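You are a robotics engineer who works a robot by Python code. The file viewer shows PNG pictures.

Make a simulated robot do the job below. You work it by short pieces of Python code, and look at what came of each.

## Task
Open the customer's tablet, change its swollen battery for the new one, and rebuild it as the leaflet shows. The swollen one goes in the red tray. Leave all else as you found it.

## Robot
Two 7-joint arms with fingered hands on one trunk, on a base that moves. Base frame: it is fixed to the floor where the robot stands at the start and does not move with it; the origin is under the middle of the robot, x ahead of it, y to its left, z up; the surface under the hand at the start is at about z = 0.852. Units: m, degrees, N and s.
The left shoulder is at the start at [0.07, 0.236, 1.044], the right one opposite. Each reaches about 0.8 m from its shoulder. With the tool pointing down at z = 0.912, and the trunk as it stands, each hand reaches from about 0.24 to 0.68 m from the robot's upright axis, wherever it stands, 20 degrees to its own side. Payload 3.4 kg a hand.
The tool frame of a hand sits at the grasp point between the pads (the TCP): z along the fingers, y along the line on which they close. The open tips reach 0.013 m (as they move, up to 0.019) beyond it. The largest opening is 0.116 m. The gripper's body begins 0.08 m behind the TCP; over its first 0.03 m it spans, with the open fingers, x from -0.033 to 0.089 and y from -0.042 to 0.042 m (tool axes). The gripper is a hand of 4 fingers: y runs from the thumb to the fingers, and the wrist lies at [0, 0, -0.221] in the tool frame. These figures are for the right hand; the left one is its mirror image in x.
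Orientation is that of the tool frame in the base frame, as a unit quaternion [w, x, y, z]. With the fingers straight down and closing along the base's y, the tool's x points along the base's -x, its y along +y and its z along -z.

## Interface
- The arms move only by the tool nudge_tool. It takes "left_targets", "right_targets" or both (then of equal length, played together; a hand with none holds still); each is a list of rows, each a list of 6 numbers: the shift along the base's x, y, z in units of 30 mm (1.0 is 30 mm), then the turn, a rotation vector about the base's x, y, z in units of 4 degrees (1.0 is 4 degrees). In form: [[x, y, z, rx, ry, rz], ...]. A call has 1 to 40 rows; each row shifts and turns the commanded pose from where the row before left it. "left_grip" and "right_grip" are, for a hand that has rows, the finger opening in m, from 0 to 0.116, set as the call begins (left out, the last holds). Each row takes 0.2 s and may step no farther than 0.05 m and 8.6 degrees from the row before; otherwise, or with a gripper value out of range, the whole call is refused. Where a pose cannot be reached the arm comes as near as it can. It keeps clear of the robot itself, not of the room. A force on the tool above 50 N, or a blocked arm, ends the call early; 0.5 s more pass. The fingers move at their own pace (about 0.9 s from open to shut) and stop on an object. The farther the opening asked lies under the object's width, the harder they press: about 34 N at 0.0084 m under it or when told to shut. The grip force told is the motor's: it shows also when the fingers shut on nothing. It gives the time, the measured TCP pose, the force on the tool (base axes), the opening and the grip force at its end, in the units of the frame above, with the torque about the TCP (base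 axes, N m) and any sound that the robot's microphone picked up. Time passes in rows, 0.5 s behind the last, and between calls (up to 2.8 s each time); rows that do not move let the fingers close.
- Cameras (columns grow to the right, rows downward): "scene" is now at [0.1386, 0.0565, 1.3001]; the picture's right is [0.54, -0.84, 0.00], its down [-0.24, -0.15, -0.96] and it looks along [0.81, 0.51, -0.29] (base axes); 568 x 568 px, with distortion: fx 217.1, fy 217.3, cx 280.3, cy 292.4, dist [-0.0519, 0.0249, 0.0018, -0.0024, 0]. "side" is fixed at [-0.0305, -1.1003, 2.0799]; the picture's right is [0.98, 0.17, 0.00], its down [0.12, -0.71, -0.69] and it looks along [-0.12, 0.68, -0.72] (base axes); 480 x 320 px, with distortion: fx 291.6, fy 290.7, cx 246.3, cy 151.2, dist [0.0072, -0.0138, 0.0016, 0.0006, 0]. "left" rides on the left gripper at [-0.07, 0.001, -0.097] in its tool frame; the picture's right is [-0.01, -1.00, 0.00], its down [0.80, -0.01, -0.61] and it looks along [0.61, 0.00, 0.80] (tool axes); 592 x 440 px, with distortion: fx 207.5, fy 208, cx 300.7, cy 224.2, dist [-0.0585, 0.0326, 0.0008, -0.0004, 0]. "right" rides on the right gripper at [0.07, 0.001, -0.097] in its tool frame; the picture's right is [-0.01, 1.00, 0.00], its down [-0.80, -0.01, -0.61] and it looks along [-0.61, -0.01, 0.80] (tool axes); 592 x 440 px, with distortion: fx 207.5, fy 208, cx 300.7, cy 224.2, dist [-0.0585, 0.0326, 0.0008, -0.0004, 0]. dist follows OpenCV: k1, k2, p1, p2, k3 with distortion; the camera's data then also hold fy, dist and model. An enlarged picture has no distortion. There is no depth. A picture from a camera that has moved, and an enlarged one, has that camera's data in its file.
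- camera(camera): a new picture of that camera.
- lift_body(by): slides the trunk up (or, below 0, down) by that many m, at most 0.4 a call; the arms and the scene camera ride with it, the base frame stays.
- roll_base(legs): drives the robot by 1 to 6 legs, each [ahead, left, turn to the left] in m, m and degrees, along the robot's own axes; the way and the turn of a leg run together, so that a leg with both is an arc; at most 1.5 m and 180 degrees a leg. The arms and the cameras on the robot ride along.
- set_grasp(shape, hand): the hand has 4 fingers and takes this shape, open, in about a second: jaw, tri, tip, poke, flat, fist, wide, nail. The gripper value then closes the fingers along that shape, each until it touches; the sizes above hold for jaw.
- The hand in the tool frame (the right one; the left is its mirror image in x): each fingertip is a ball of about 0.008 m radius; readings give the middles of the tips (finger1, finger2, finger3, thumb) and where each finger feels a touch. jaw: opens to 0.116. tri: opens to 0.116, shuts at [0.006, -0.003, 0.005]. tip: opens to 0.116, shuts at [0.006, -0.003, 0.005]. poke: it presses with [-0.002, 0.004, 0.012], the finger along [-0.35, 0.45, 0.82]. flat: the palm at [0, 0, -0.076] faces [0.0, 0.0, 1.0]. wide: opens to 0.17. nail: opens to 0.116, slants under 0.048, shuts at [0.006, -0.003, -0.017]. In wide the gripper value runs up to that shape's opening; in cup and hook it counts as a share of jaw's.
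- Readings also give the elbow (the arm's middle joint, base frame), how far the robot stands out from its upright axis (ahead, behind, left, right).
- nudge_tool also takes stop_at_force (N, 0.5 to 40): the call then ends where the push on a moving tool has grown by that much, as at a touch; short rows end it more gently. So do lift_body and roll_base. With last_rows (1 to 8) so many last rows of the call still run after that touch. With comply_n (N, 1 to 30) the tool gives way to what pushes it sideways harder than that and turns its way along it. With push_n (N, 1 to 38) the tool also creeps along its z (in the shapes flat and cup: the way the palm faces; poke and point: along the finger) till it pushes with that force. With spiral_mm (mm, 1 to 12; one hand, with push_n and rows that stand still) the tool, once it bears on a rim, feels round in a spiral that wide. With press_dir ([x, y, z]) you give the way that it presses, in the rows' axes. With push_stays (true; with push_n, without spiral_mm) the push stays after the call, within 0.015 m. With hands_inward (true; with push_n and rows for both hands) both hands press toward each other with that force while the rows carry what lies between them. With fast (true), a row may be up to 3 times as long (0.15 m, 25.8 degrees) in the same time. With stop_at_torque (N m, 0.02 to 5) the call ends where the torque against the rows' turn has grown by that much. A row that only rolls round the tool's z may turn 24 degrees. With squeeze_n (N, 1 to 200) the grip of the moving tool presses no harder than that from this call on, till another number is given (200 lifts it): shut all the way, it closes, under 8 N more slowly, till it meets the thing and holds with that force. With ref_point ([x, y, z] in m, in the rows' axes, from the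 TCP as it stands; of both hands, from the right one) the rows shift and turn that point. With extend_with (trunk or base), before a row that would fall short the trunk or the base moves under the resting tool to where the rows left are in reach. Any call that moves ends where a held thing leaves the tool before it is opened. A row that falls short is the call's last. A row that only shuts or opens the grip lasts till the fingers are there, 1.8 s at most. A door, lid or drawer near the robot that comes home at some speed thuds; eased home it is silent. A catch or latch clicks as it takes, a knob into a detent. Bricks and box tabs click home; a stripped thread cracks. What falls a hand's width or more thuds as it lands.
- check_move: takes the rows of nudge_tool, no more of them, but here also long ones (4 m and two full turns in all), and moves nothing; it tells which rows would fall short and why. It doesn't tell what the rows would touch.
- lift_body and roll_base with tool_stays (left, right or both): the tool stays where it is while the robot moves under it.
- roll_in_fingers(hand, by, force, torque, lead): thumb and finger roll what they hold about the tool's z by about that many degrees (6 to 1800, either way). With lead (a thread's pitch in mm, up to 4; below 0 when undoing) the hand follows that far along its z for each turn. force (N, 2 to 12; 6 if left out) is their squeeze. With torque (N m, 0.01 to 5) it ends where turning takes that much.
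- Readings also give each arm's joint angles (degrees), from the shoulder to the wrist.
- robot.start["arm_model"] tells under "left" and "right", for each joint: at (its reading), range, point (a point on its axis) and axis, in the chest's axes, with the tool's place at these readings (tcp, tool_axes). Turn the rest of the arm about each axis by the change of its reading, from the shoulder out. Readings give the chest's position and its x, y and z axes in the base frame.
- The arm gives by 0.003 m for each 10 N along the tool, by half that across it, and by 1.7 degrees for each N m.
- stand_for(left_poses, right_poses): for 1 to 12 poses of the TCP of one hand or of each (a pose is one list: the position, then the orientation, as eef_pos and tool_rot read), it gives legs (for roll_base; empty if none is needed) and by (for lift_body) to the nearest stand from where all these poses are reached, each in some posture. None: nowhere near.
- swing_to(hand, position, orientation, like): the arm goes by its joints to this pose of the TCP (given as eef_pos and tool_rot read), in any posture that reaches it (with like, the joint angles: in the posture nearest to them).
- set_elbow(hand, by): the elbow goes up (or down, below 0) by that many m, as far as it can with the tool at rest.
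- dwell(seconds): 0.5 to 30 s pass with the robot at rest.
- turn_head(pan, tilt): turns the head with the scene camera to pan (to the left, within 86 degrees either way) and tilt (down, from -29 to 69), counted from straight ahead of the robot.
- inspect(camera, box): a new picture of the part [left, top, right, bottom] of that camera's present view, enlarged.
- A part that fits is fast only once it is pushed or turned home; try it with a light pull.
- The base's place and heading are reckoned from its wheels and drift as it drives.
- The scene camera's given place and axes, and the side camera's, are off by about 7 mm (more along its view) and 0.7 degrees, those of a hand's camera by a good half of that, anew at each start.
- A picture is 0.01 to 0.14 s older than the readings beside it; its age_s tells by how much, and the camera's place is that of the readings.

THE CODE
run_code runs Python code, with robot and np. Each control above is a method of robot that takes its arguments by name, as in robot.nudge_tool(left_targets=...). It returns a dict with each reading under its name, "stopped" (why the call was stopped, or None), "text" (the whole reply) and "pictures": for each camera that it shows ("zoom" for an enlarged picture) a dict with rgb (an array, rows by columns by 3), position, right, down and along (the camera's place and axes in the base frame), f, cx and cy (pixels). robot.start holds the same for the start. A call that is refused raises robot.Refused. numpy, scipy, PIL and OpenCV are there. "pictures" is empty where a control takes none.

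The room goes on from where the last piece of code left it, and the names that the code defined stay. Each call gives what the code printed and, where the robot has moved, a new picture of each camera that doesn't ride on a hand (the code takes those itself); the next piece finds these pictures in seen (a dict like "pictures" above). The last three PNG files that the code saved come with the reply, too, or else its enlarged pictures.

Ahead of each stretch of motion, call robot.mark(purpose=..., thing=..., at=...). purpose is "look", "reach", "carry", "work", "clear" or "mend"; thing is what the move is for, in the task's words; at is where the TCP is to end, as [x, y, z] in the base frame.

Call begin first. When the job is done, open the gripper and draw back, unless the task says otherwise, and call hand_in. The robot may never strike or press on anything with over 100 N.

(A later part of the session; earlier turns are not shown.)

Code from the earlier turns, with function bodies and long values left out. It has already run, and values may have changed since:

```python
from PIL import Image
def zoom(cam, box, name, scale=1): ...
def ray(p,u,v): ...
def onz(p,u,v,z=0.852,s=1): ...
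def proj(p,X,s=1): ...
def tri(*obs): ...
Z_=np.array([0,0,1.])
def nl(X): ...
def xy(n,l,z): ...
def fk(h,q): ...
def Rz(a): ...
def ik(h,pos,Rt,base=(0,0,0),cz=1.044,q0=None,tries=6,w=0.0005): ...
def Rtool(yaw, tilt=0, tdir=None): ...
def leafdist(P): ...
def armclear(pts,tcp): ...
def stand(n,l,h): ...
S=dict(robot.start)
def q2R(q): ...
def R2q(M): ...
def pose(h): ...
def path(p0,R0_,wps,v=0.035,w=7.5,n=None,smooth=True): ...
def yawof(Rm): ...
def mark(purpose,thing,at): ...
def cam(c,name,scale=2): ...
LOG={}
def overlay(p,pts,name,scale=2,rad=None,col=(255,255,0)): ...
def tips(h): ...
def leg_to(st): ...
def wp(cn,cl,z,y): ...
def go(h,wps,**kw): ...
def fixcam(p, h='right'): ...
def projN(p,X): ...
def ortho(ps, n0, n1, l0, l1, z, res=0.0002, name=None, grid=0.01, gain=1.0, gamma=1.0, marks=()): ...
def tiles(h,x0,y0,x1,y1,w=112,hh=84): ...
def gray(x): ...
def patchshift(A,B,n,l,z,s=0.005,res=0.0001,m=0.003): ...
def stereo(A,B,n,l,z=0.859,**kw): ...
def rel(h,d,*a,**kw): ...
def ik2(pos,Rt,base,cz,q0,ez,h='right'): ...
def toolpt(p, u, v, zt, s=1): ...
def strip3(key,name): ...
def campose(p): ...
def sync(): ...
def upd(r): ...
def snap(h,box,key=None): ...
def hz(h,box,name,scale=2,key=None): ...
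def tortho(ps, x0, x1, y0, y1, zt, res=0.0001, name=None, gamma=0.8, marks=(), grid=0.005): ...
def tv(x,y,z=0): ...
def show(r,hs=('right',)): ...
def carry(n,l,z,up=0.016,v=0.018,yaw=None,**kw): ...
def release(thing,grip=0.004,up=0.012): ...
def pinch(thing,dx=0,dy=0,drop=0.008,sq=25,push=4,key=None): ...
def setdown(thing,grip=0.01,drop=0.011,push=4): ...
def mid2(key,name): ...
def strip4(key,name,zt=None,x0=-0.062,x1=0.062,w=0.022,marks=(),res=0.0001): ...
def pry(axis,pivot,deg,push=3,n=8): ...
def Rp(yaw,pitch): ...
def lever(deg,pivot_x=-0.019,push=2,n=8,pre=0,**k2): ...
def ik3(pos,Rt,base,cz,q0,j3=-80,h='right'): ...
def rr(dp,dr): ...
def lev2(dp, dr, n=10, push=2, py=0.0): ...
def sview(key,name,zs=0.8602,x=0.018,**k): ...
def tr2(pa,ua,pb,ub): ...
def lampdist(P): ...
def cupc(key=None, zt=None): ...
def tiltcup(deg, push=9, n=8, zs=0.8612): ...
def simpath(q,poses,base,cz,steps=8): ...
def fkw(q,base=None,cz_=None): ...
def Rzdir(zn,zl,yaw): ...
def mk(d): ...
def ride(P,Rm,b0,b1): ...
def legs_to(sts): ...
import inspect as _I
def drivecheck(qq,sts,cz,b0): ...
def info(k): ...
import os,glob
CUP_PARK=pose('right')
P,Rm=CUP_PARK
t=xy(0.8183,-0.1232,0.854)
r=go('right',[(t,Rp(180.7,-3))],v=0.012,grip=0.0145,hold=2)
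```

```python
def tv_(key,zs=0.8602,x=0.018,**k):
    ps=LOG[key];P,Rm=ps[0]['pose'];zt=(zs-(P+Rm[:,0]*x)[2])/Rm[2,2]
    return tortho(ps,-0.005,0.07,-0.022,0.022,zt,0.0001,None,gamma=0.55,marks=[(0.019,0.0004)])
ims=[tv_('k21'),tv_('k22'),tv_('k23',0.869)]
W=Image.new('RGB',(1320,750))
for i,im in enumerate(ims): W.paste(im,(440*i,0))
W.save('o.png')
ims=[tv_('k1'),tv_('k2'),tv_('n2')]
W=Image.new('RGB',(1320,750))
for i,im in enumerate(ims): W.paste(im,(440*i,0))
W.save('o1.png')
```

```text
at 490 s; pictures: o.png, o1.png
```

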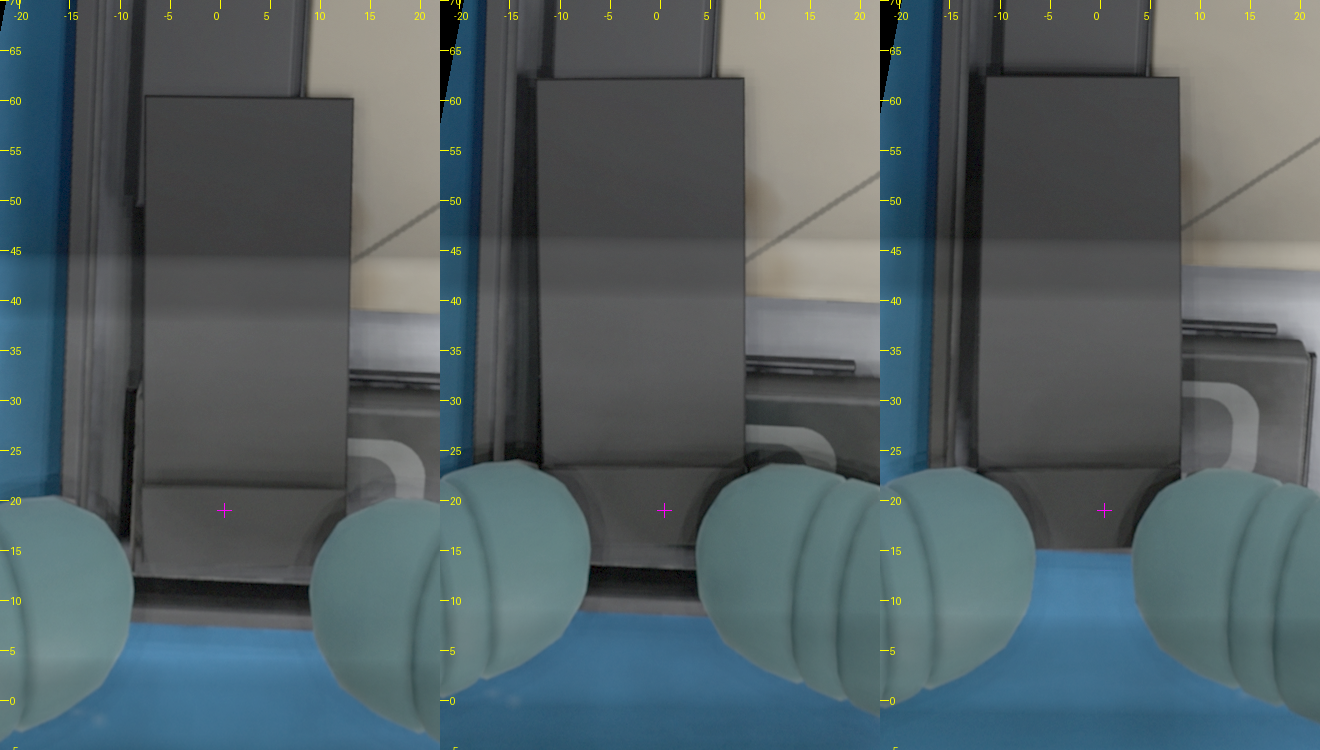

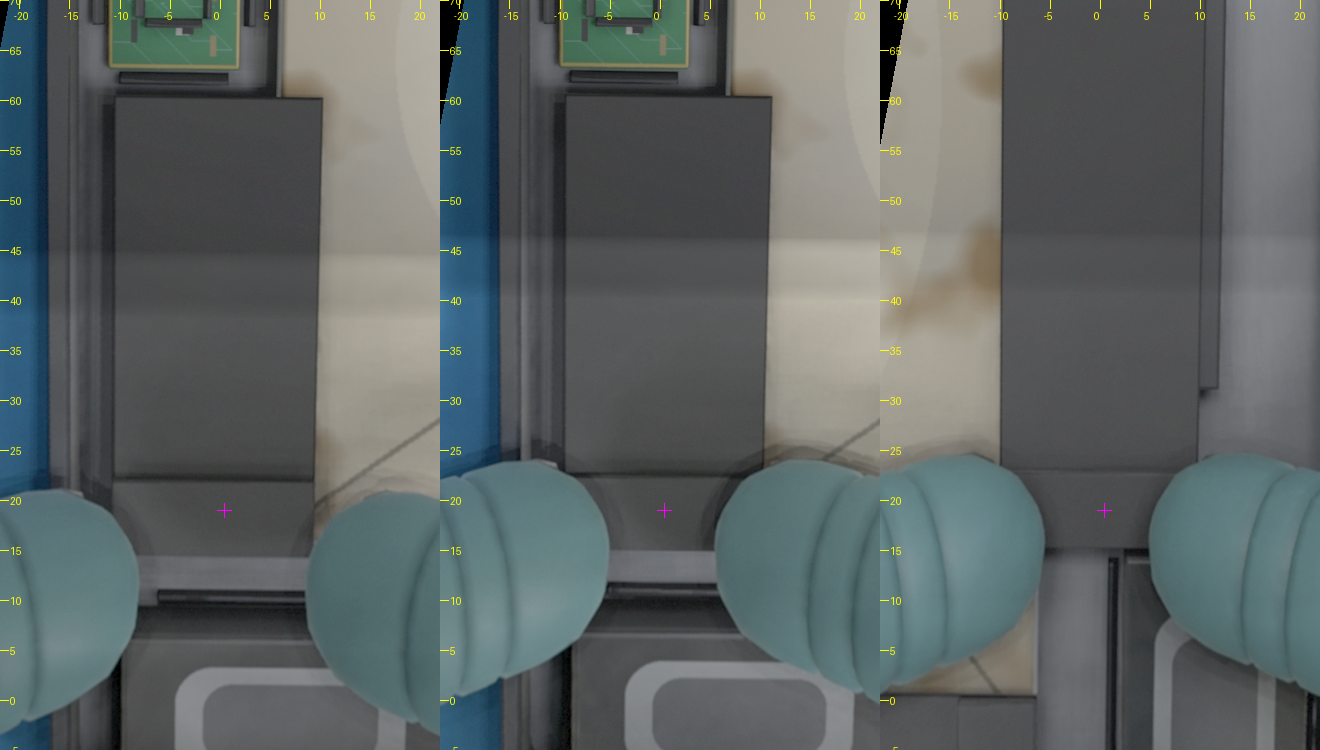

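```python
pinch('short tape',dx=-0.0012,dy=0,drop=0.011,sq=7,push=3)
sview('u2','o.png',zs=0.8525,x0=-0.01,x1=0.07,w=0.03,marks=[(0.019,0.0004)])
```

```text
right nl [ 0.8176 -0.1226  0.8446] yaw 181.0 z [-0.051 -0.003 -0.999] F [-0.4 -0.4  0.6] T [0.0, -0.03, -0.01] w 0.0149 gf 0.1 q [62, 132, -144, 89, -37, 26, -93] elb 0.29
  t 491.7 right_touch: [[0.024, 0.0118, -0.0085], -, -, -] | stopped in row 7 (right hand): the force on the tool changed by as much as was asked
right nl [ 0.8183 -0.1241  0.845 ] yaw 181.0 z [-0.049 -0.004 -0.999] F [-0.5  1.1  4.2] T [0.03, -0.07, 0.0] w 0.0147 gf 0.1 q [62, 132, -144, 89, -37, 26, -93] elb 0.28
  t 492.9 right_mean force: [-0.15, -0.18, 2.46] | right_touch: [[0.0234, 0.0127, -0.0077], -, -, [0.0229, -0.0133, -0.0081]]
right nl [ 0.817  -0.1234  0.844 ] yaw 181.0 z [-0.051 -0.005 -0.999] F [-0.4 -0.1  0.6] T [0.0, -0.01, 0.0] w 0.0054 gf 6.9 q [62, 132, -144, 89, -37, 26, -93] elb 0.28
  t 494.0 right_mean force: [-0.34, 0.14, 3.06] | right_touch: [[0.0215, 0.0101, -0.009], -, -, [0.0192, -0.0102, -0.0105]]
[[0.0194, 0.0133, -0.0175], [-0.0199, 0.0058, -0.0189], [-0.0195, -0.0058, -0.019], [0.0187, -0.0122, -0.0185]]
at 494 s; pictures: scene, side, o.png
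```

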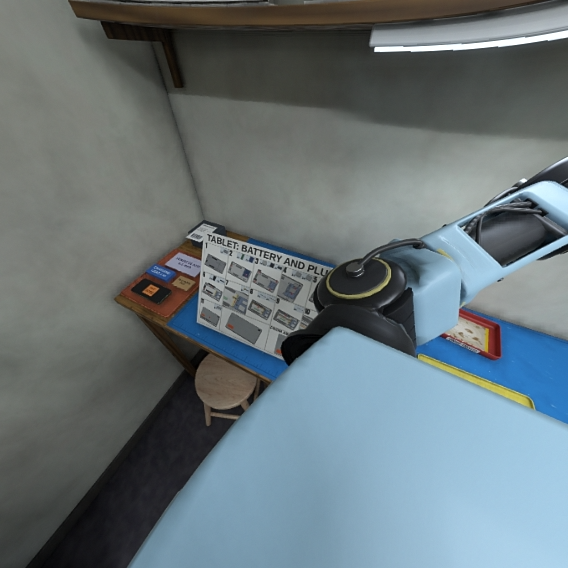

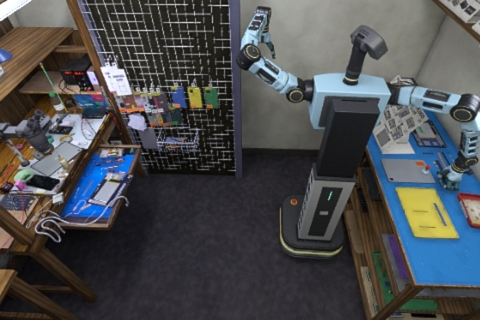

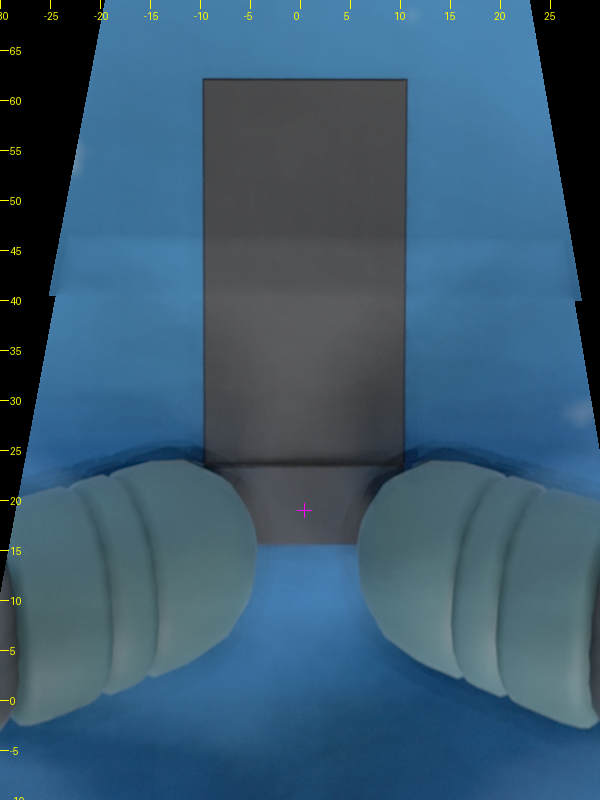

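```python
mark('carry','short tape',xy(0.816,0.38,0.853))
r=rel('right',[0,0,0.028],5,squeeze_n=11,grip=0.0)
p=hz('right',[200,40,400,300],'o.png',2)
```

```text
right nl [ 0.8183 -0.1242  0.8629] yaw 180.9 z [-0.053 -0.004 -0.999] F [-0.   0.4  0.1] T [0.01, -0.01, -0.02] w 0.0 gf 11.6 q [58, 134, -141, 91, -37, 27, -93] elb 0.30
  t 495.5 stopped in row 5 (right hand): the held thing left the tool; the commanded pose is now the measured one
at 495 s; pictures: scene, side, o.png
```

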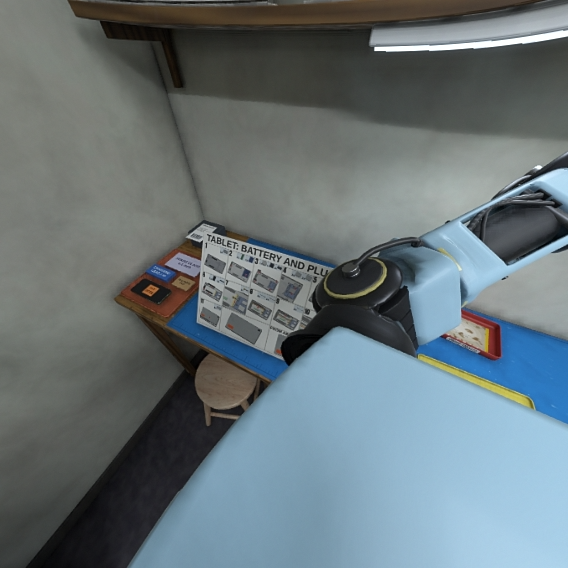

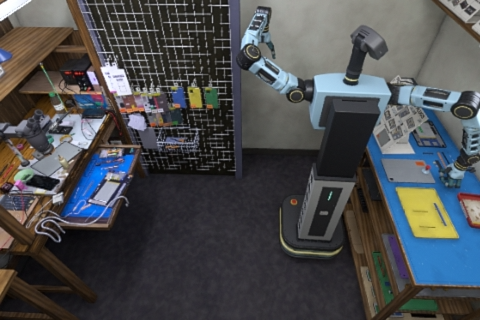

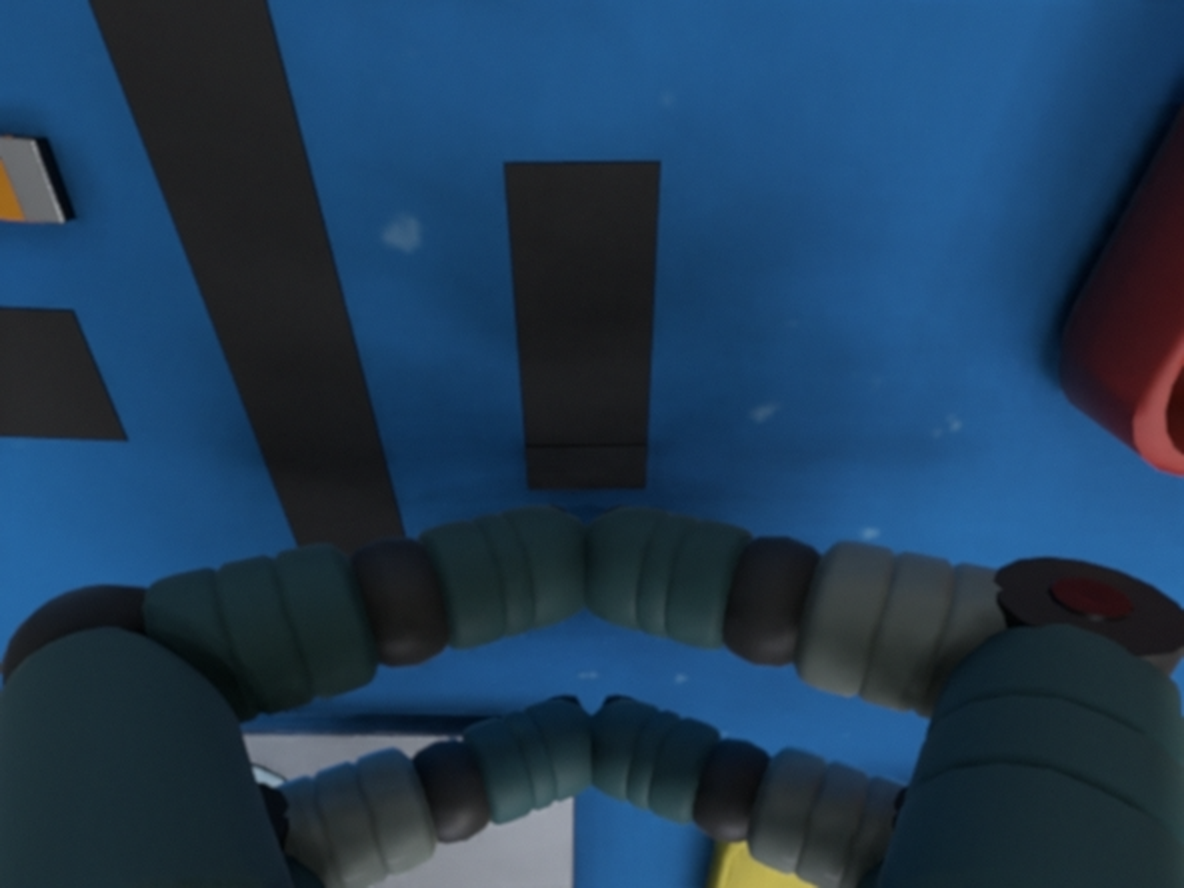

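```python
mark('mend','short tape',xy(0.8175,-0.1235,0.845))
r=go('right',[(xy(0.8175,-0.1235,0.851),Rp(180.9,-3))],v=0.006,grip=0.0145,hold=1)
sview('u3','o.png',zs=0.8525,x0=-0.01,x1=0.07,w=0.03,marks=[(0.019,0.0004)])
```

```text
right nl [ 0.8166 -0.1224  0.8507] yaw 180.9 z [-0.053 -0.004 -0.999] F [-0.3  0.4  0. ] T [0.0, 0.0, 0.0] w 0.0142 gf 0.1 q [61, 132, -143, 90, -37, 26, -93] elb 0.29
  t 496.7
at 497 s; pictures: scene, side, o.png
```

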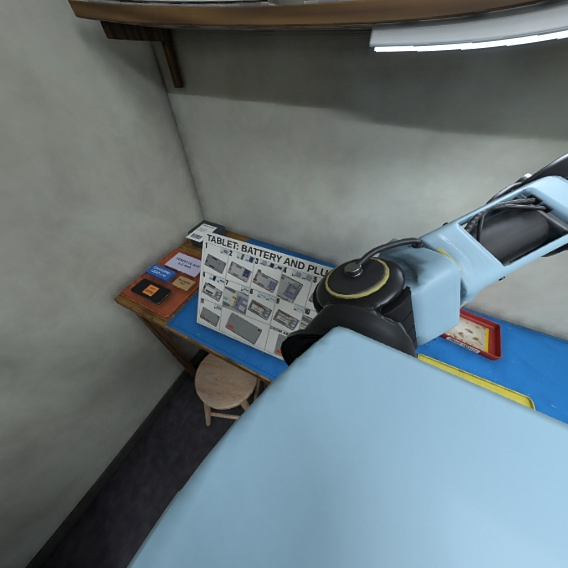

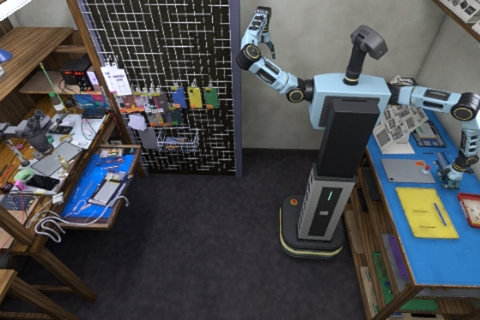

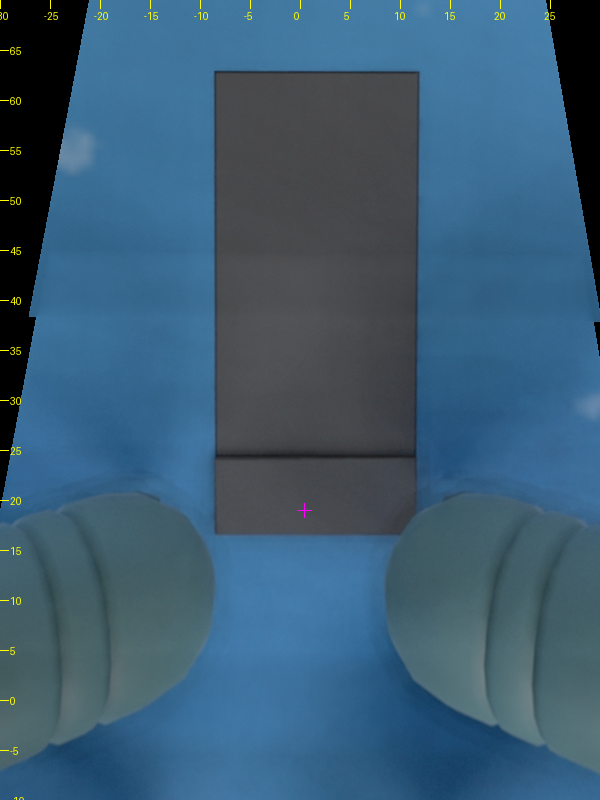

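```python
pinch('short tape',dx=0.001,dy=0.0012,drop=0.009,sq=7,push=4)
r=upd(robot.nudge_tool(right_targets=[[0]*6]*4,right_grip=0.0,squeeze_n=11,push_n=4));show(r);print(S['right_fingertips'])
p=hz('right',[251,190,351,265],'o.png',2)
```

```text
right nl [ 0.8174 -0.1235  0.8446] yaw 181.0 z [-0.052 -0.002 -0.999] F [0.3 0.6 0.8] T [0.0, -0.02, 0.0] w 0.0143 gf 0.2 q [62, 132, -144, 89, -36, 26, -93] elb 0.28
  t 498.6 right_touch: [-, -, -, [0.023, -0.013, -0.0095]] | stopped in row 6 (right hand): the force on the tool changed by as much as was asked
right nl [ 0.8172 -0.1236  0.8445] yaw 181.0 z [-0.05  -0.001 -0.999] F [1.8 0.2 4.3] T [0.07, -0.04, 0.01] w 0.0143 gf 0.0 q [62, 132, -145, 89, -36, 26, -93] elb 0.29
  t 499.3 right_mean force: [0.7, 0.03, 2.55] | right_touch: [[0.0229, 0.0118, -0.0086], -, -, [0.023, -0.0143, -0.0093]]
right nl [ 0.817  -0.1227  0.8449] yaw 181.0 z [-0.051 -0.004 -0.999] F [0.2 0.6 1.2] T [-0.04, -0.03, -0.01] w 0.0065 gf 6.8 q [62, 132, -145, 89, -36, 26, -93] elb 0.29
  t 500.4 right_mean force: [-0.09, 0.38, 3.5] | right_touch: [[0.0193, 0.0101, -0.0093], -, -, [0.0186, -0.0099, -0.0088]]
[[0.0192, 0.0131, -0.0184], [-0.0194, 0.0065, -0.0186], [-0.0194, -0.0071, -0.0185], [0.018, -0.0126, -0.0175]]
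right nl [ 0.8169 -0.1228  0.8448] yaw 180.9 z [-0.05  -0.004 -0.999] F [ 0.8 -0.3  4.3] T [0.02, -0.13, -0.02] w 0.0061 gf 11.4 q [62, 132, -145, 89, -36, 26, -93] elb 0.29
  t 501.5 right_mean force: [0.16, 0.84, 3.28] | right_touch: [[0.0228, 0.0099, -0.0092], -, -, [0.0184, -0.0103, -0.0089]]
[[0.0192, 0.0131, -0.0184], [-0.0194, 0.0065, -0.0186], [-0.0193, -0.0054, -0.0194], [0.018, -0.0126, -0.0175]]
at 501 s; pictures: scene, side, o.png
```

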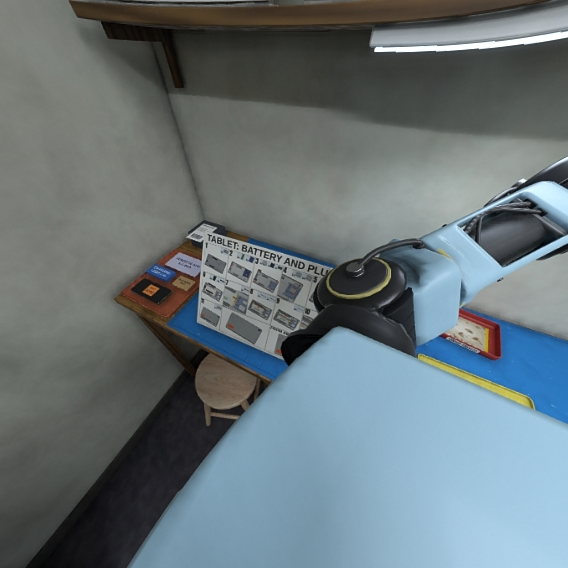

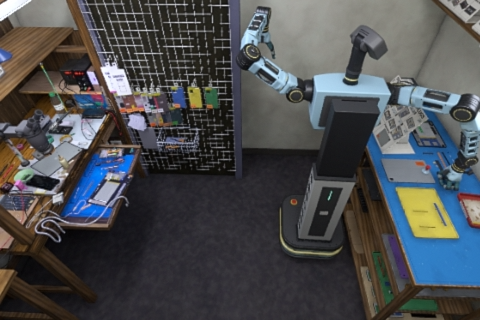

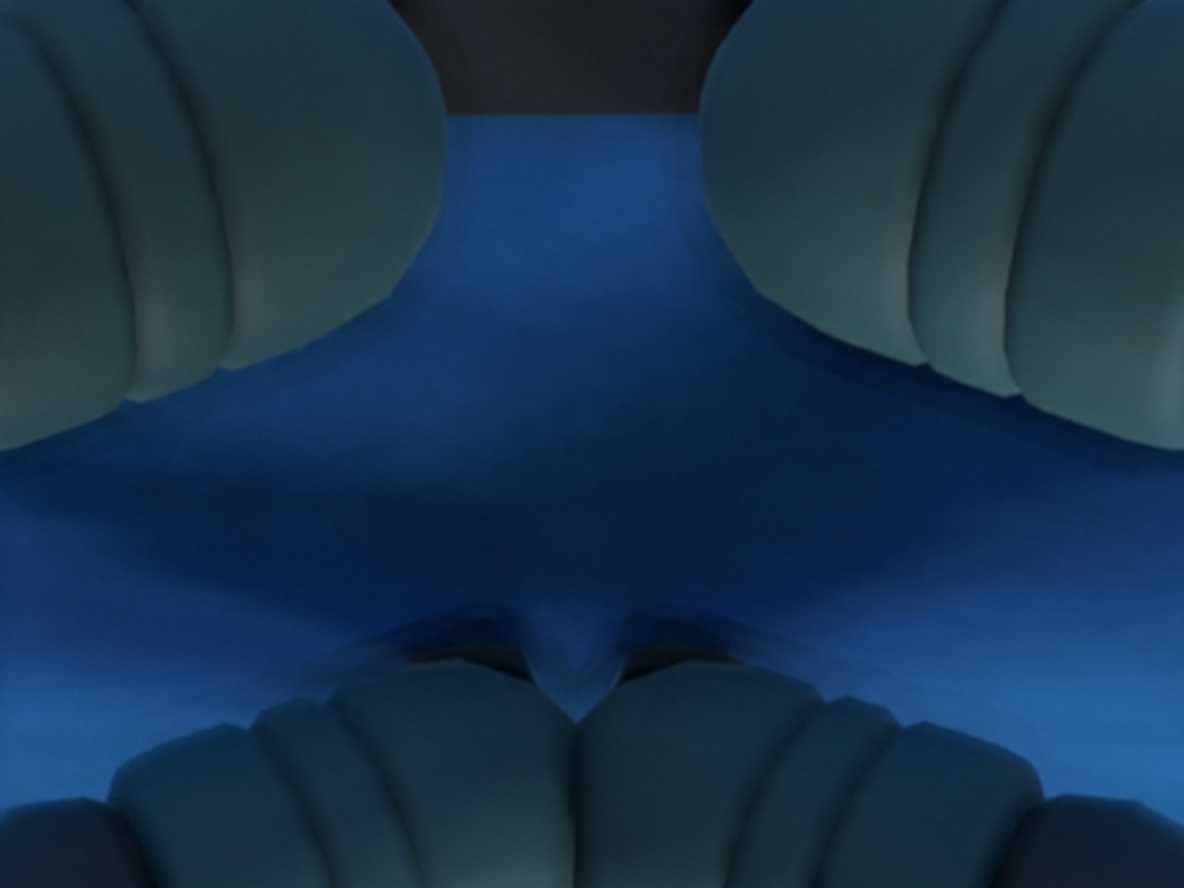

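```python
mark('carry','short tape',xy(0.816,0.38,0.853))
r=rel('right',[0,0,0.012],6);print(S['right_fingertips'])
p=hz('right',[200,40,400,300],'o.png',2)
```

```text
right nl [ 0.8165 -0.1231  0.8556] yaw 180.9 z [-0.052 -0.004 -0.999] F [ 0.4  0.4 -0.5] T [-0.01, -0.02, 0.0] w 0.0057 gf 10.9 q [60, 133, -142, 90, -36, 26, -93] elb 0.29
  t 504.0 right_touch: [[0.017, 0.0096, -0.0095], -, -, [0.0172, -0.0106, -0.008]]
[[0.0194, 0.0133, -0.0161], [-0.0194, 0.0065, -0.0186], [-0.0193, -0.0054, -0.0194], [0.0188, -0.0122, -0.0174]]
at 504 s; pictures: scene, side, o.png
```

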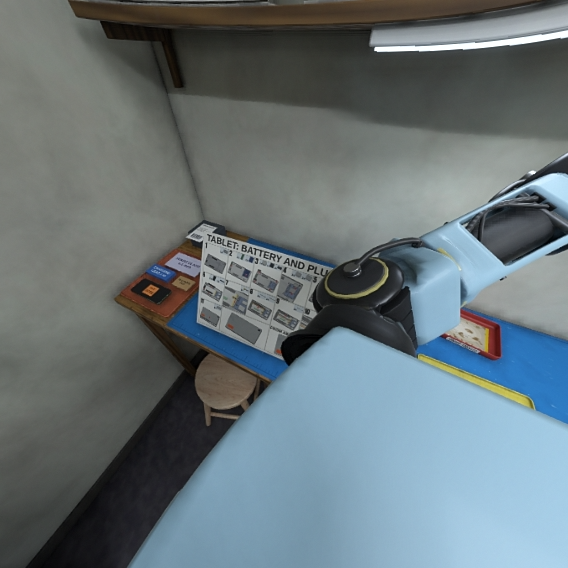

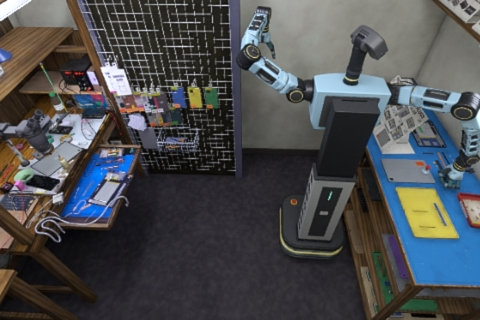

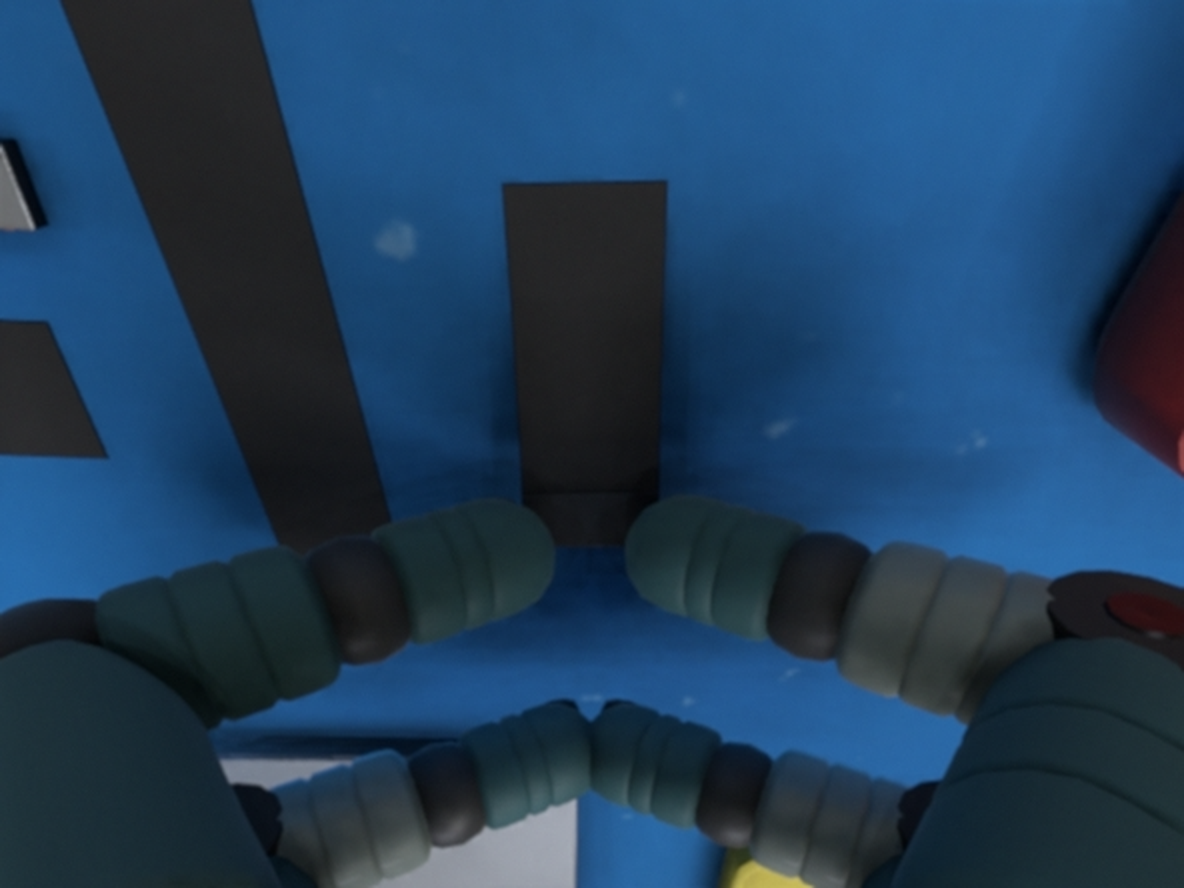

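```python
b=S['robot x, y, heading'];cz=S['chest position'][2];q=S['right_joint angles']
Rt=Rp(178,-3)
wps=[(xy(0.825,-0.12,0.885),Rp(180.9,-3)),(xy(0.835,-0.08,0.907),Rp(180.5,-3)),(xy(0.85,0.15,0.908),Rp(179,-3)),(xy(0.845,0.379,0.905),Rt)]
qq=simpath(q,wps+[(xy(0.8155,0.379,0.853),Rp(178,-5))],b,cz)
print(len(path(*pose('right'),wps,0.016,7.5,None,True)))
```

```text
[ 0.825 -0.12   0.885] yaw 181 err 0.000 [  54.  136. -136.   94.  -37.   29.  -92.] clr 0.221 lamp 0.160 elbow [ 0.68 -0.1   1.37]
   [ 0.835 -0.08   0.907] yaw 180 err 0.000 [  46.  135. -127.   99.  -36.   30.  -86.] clr 0.205 lamp 0.142 elbow [ 0.69 -0.08  1.39]
   [0.85  0.15  0.908] yaw 179 err 0.000 [ 15. 119. -81. 101. -47.  32. -43.] clr 0.136 lamp 0.109 elbow [0.74 0.04 1.38]
   [0.845 0.379 0.905] yaw 178 err 0.000 [ 23.  79. -38.  70. -92.  73. -15.] clr 0.101 lamp 0.114 elbow [0.75 0.11 1.22]
   [0.816 0.379 0.853] yaw 178 err 0.000 [ 20.  73. -40.  69. -93.  68. -13.] clr 0.071 lamp 0.259 elbow [0.74 0.11 1.2 ]
38
at 504 s; pictures: none, as the robot has not moved
```

```python
r=go('right',wps,v=0.016)
p=hz('right',[200,40,400,300],'o.png',2,key='u4')
LOG['u4t']=tiles('right',200,30,420,260,140,105)
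ortho(LOG['u4t'],0.80,0.94,0.33,0.42,0.8596,0.00014,'o1.png',gamma=0.6)
```

```text
right nl [0.8453 0.3789 0.9054] yaw 178.0 z [-0.052  0.002 -0.999] F [-0.8  0.3  0.2] T [0.04, 0.01, -0.04] w 0.0055 gf 11.2 q [14, 77, -27, 70, -95, 75, -15] elb 0.10
  t 512.7 right_touch: [[0.0158, 0.0095, -0.0088], -, -, [0.0163, -0.0094, -0.0092]]
at 513 s; pictures: scene, side, o.png, o1.png
```

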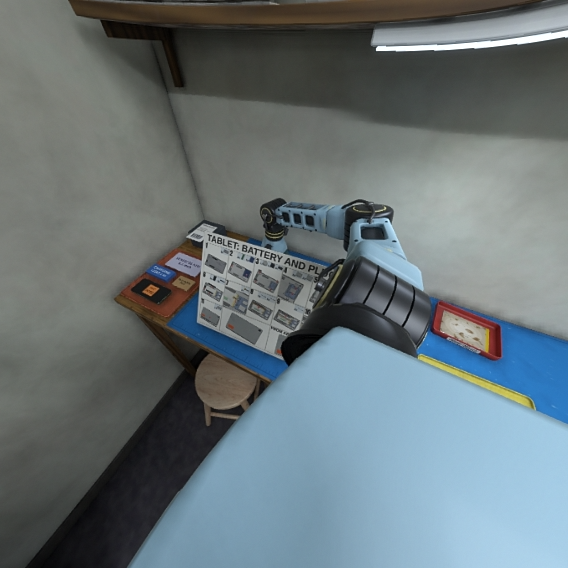

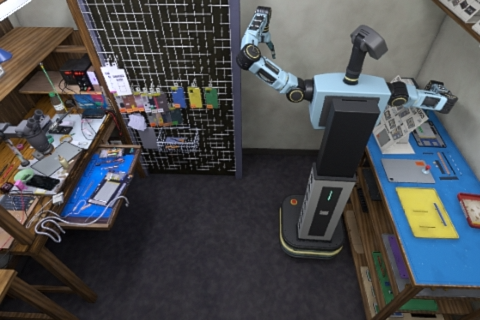

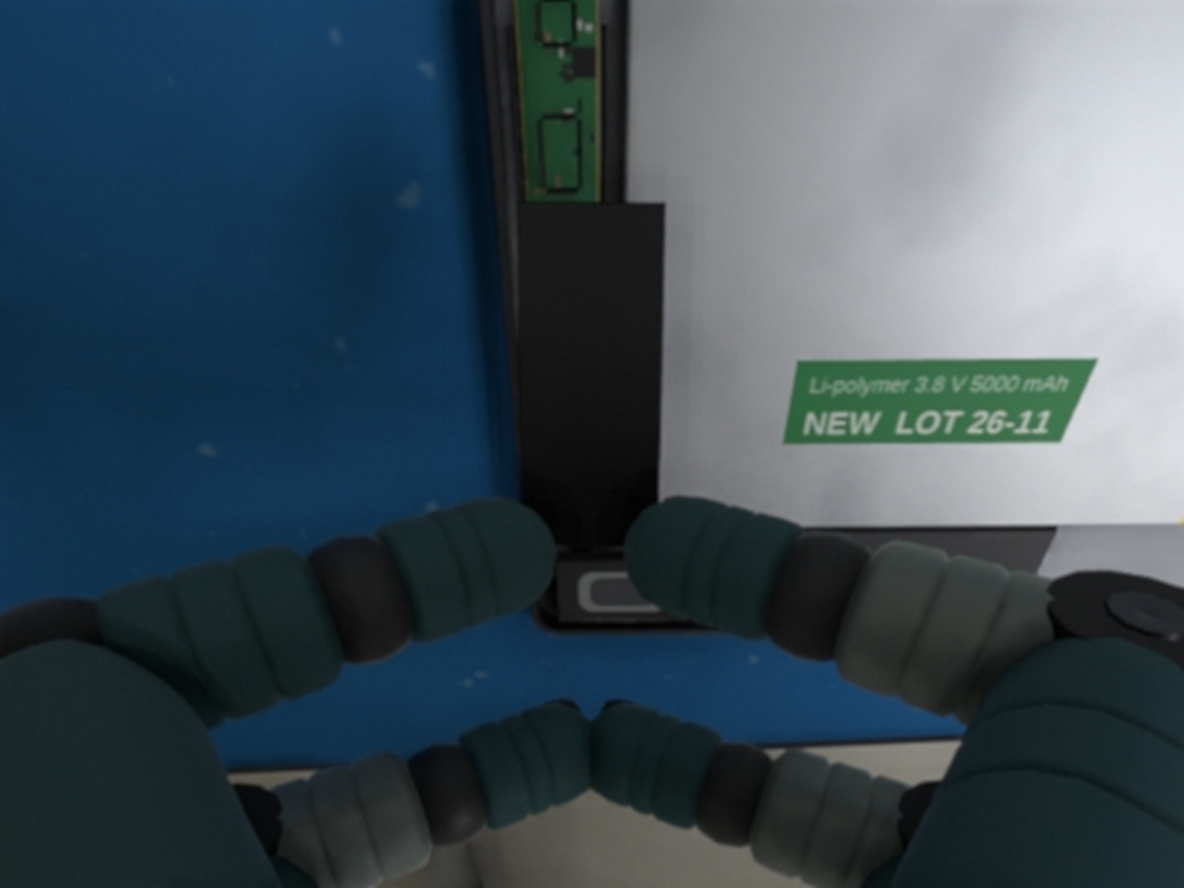

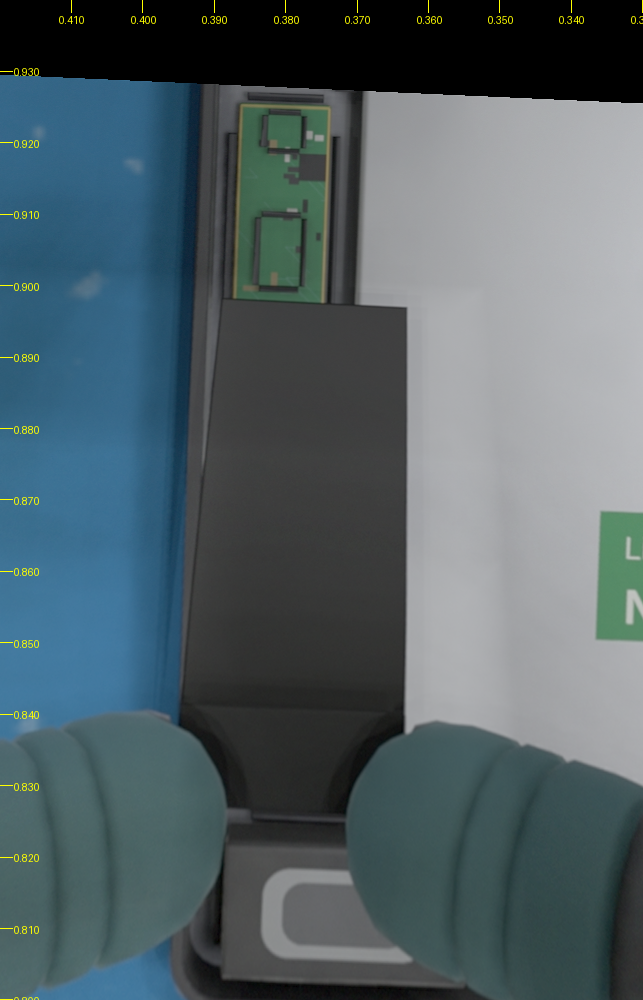

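```python
Rt=Rp(177.9,-4)
r=go('right',[(xy(0.826,0.378,0.877),Rt),(xy(0.8175,0.3782,0.8595),Rt)],v=0.008,hold=1)
ps=sview('u5','o.png',x0=-0.005,x1=0.07,w=0.022)
ortho(LOG['u5'],0.80,0.89,0.345,0.41,0.860,0.0001,'o1.png',gamma=0.55,grid=0.005)
a=Image.open('o1.png');ortho(LOG['k1'],0.80,0.89,0.345,0.41,0.860,0.0001,'o2.png',gamma=0.55,grid=0.005);c=Image.open('o2.png')
W=Image.new('RGB',(1300,900));W.paste(a,(0,0));W.paste(c,(650,0));W.save('o.png');os.remove('o1.png');os.remove('o2.png')
```

```text
right nl [0.818  0.3786 0.8587] yaw 178.0 z [-0.072 -0.    -0.997] F [ 0.5  0.4 -0.2] T [-0.01, -0.03, 0.04] w 0.0055 gf 10.8 q [13, 72, -29, 70, -97, 70, -12] elb 0.08
  t 514.7 right_touch: [[0.0159, 0.0099, -0.0088], -, -, [0.0157, -0.0101, -0.0093]]
at 515 s; pictures: scene, side, o.png
```

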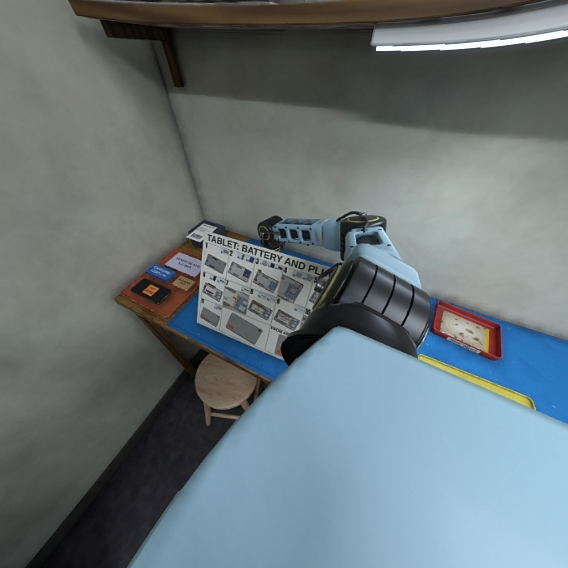

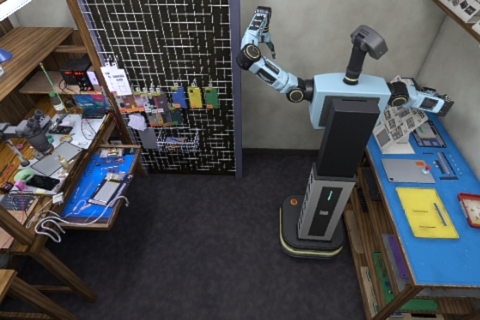

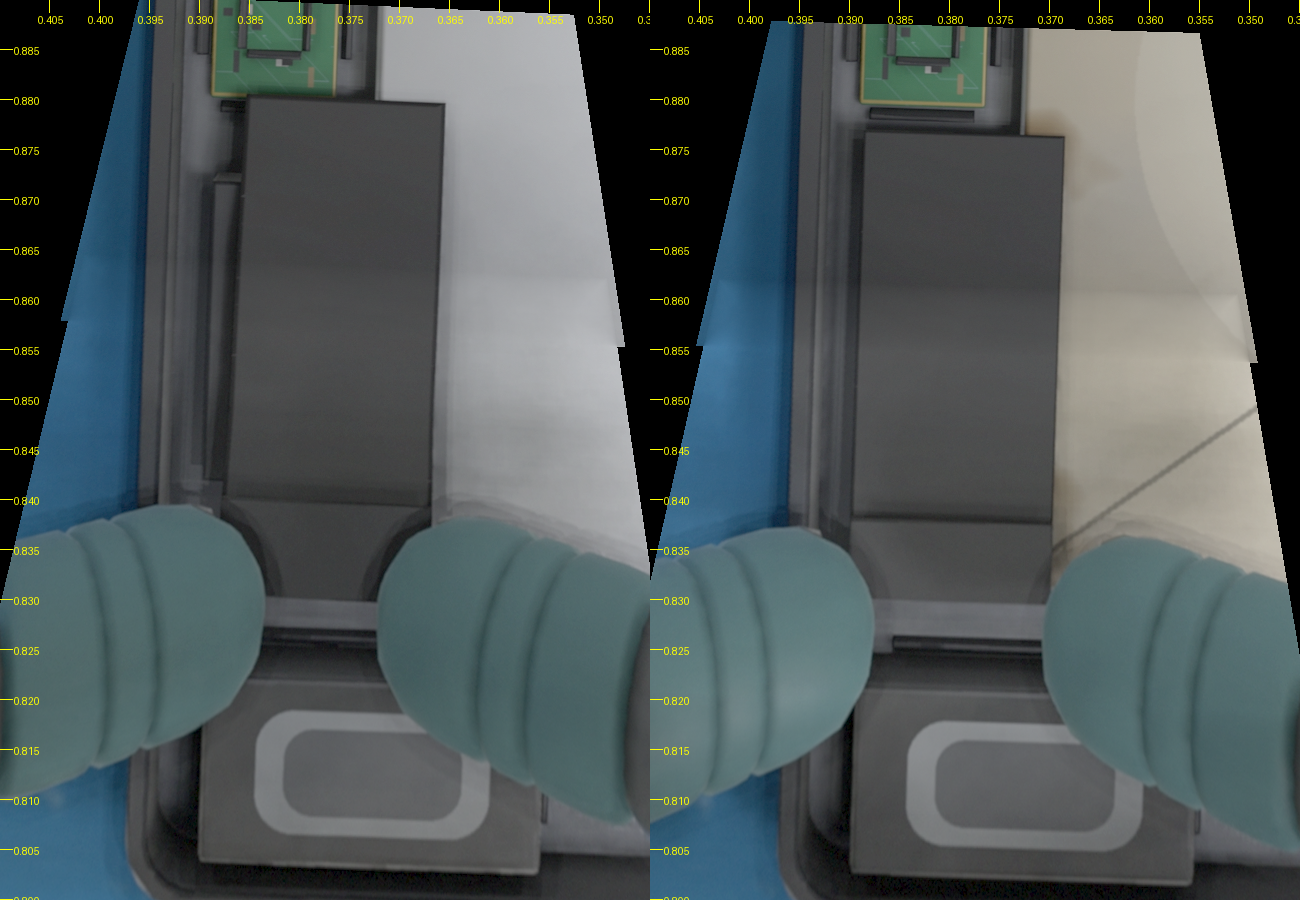

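```python
r=rel('right',xy(-0.003,0.0031,-0.001),3,hold=1)
def cmp2(key,ref,n0,n1,l0,l1,z=0.860,res=0.0001,gamma=0.55,vert=False,name='o.png'):
    ortho(LOG[key],n0,n1,l0,l1,z,res,'/tmp/a.png',gamma=gamma,grid=0.005);ortho(LOG[ref],n0,n1,l0,l1,z,res,'/tmp/b.png',gamma=gamma,grid=0.005)
    a=Image.open('/tmp/a.png');c=Image.open('/tmp/b.png')
    W=Image.new('RGB',(a.width,a.height*2) if vert else (a.width*2,a.height));W.paste(a,(0,0));W.paste(c,(0,a.height) if vert else (a.width,0));W.save(name)
r=rel('right',[0,0,-0.009],6,stop_at_force=1.5)
sview('u6','/tmp/c.png');cmp2('u6','k2',0.80,0.89,0.345,0.41)
```

```text
right nl [0.8163 0.3813 0.8572] yaw 177.9 z [-0.072 -0.001 -0.997] F [ 1.1 -2.2  0.7] T [-0.01, 0.0, -0.05] w 0.0055 gf 11.2 q [13, 71, -29, 70, -97, 71, -12] elb 0.07
  t 515.5 right_touch: [[0.0163, 0.0103, -0.0089], -, -, [0.0158, -0.0099, -0.0094]]
right nl [0.8144 0.3814 0.8552] yaw 177.9 z [-0.073 -0.001 -0.997] F [ 0.3 -1.7 -0.1] T [0.01, -0.01, -0.03] w 0.0057 gf 10.9 q [13, 71, -30, 70, -98, 70, -12] elb 0.07
  t 516.9 right_touch: [[0.0197, 0.0098, -0.0075], -, -, [0.019, -0.0101, -0.0093]] | stopped in row 5 (right hand): the force on the tool changed by as much as was asked
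at 517 s; pictures: scene, side, a.png, b.png, o.png
```

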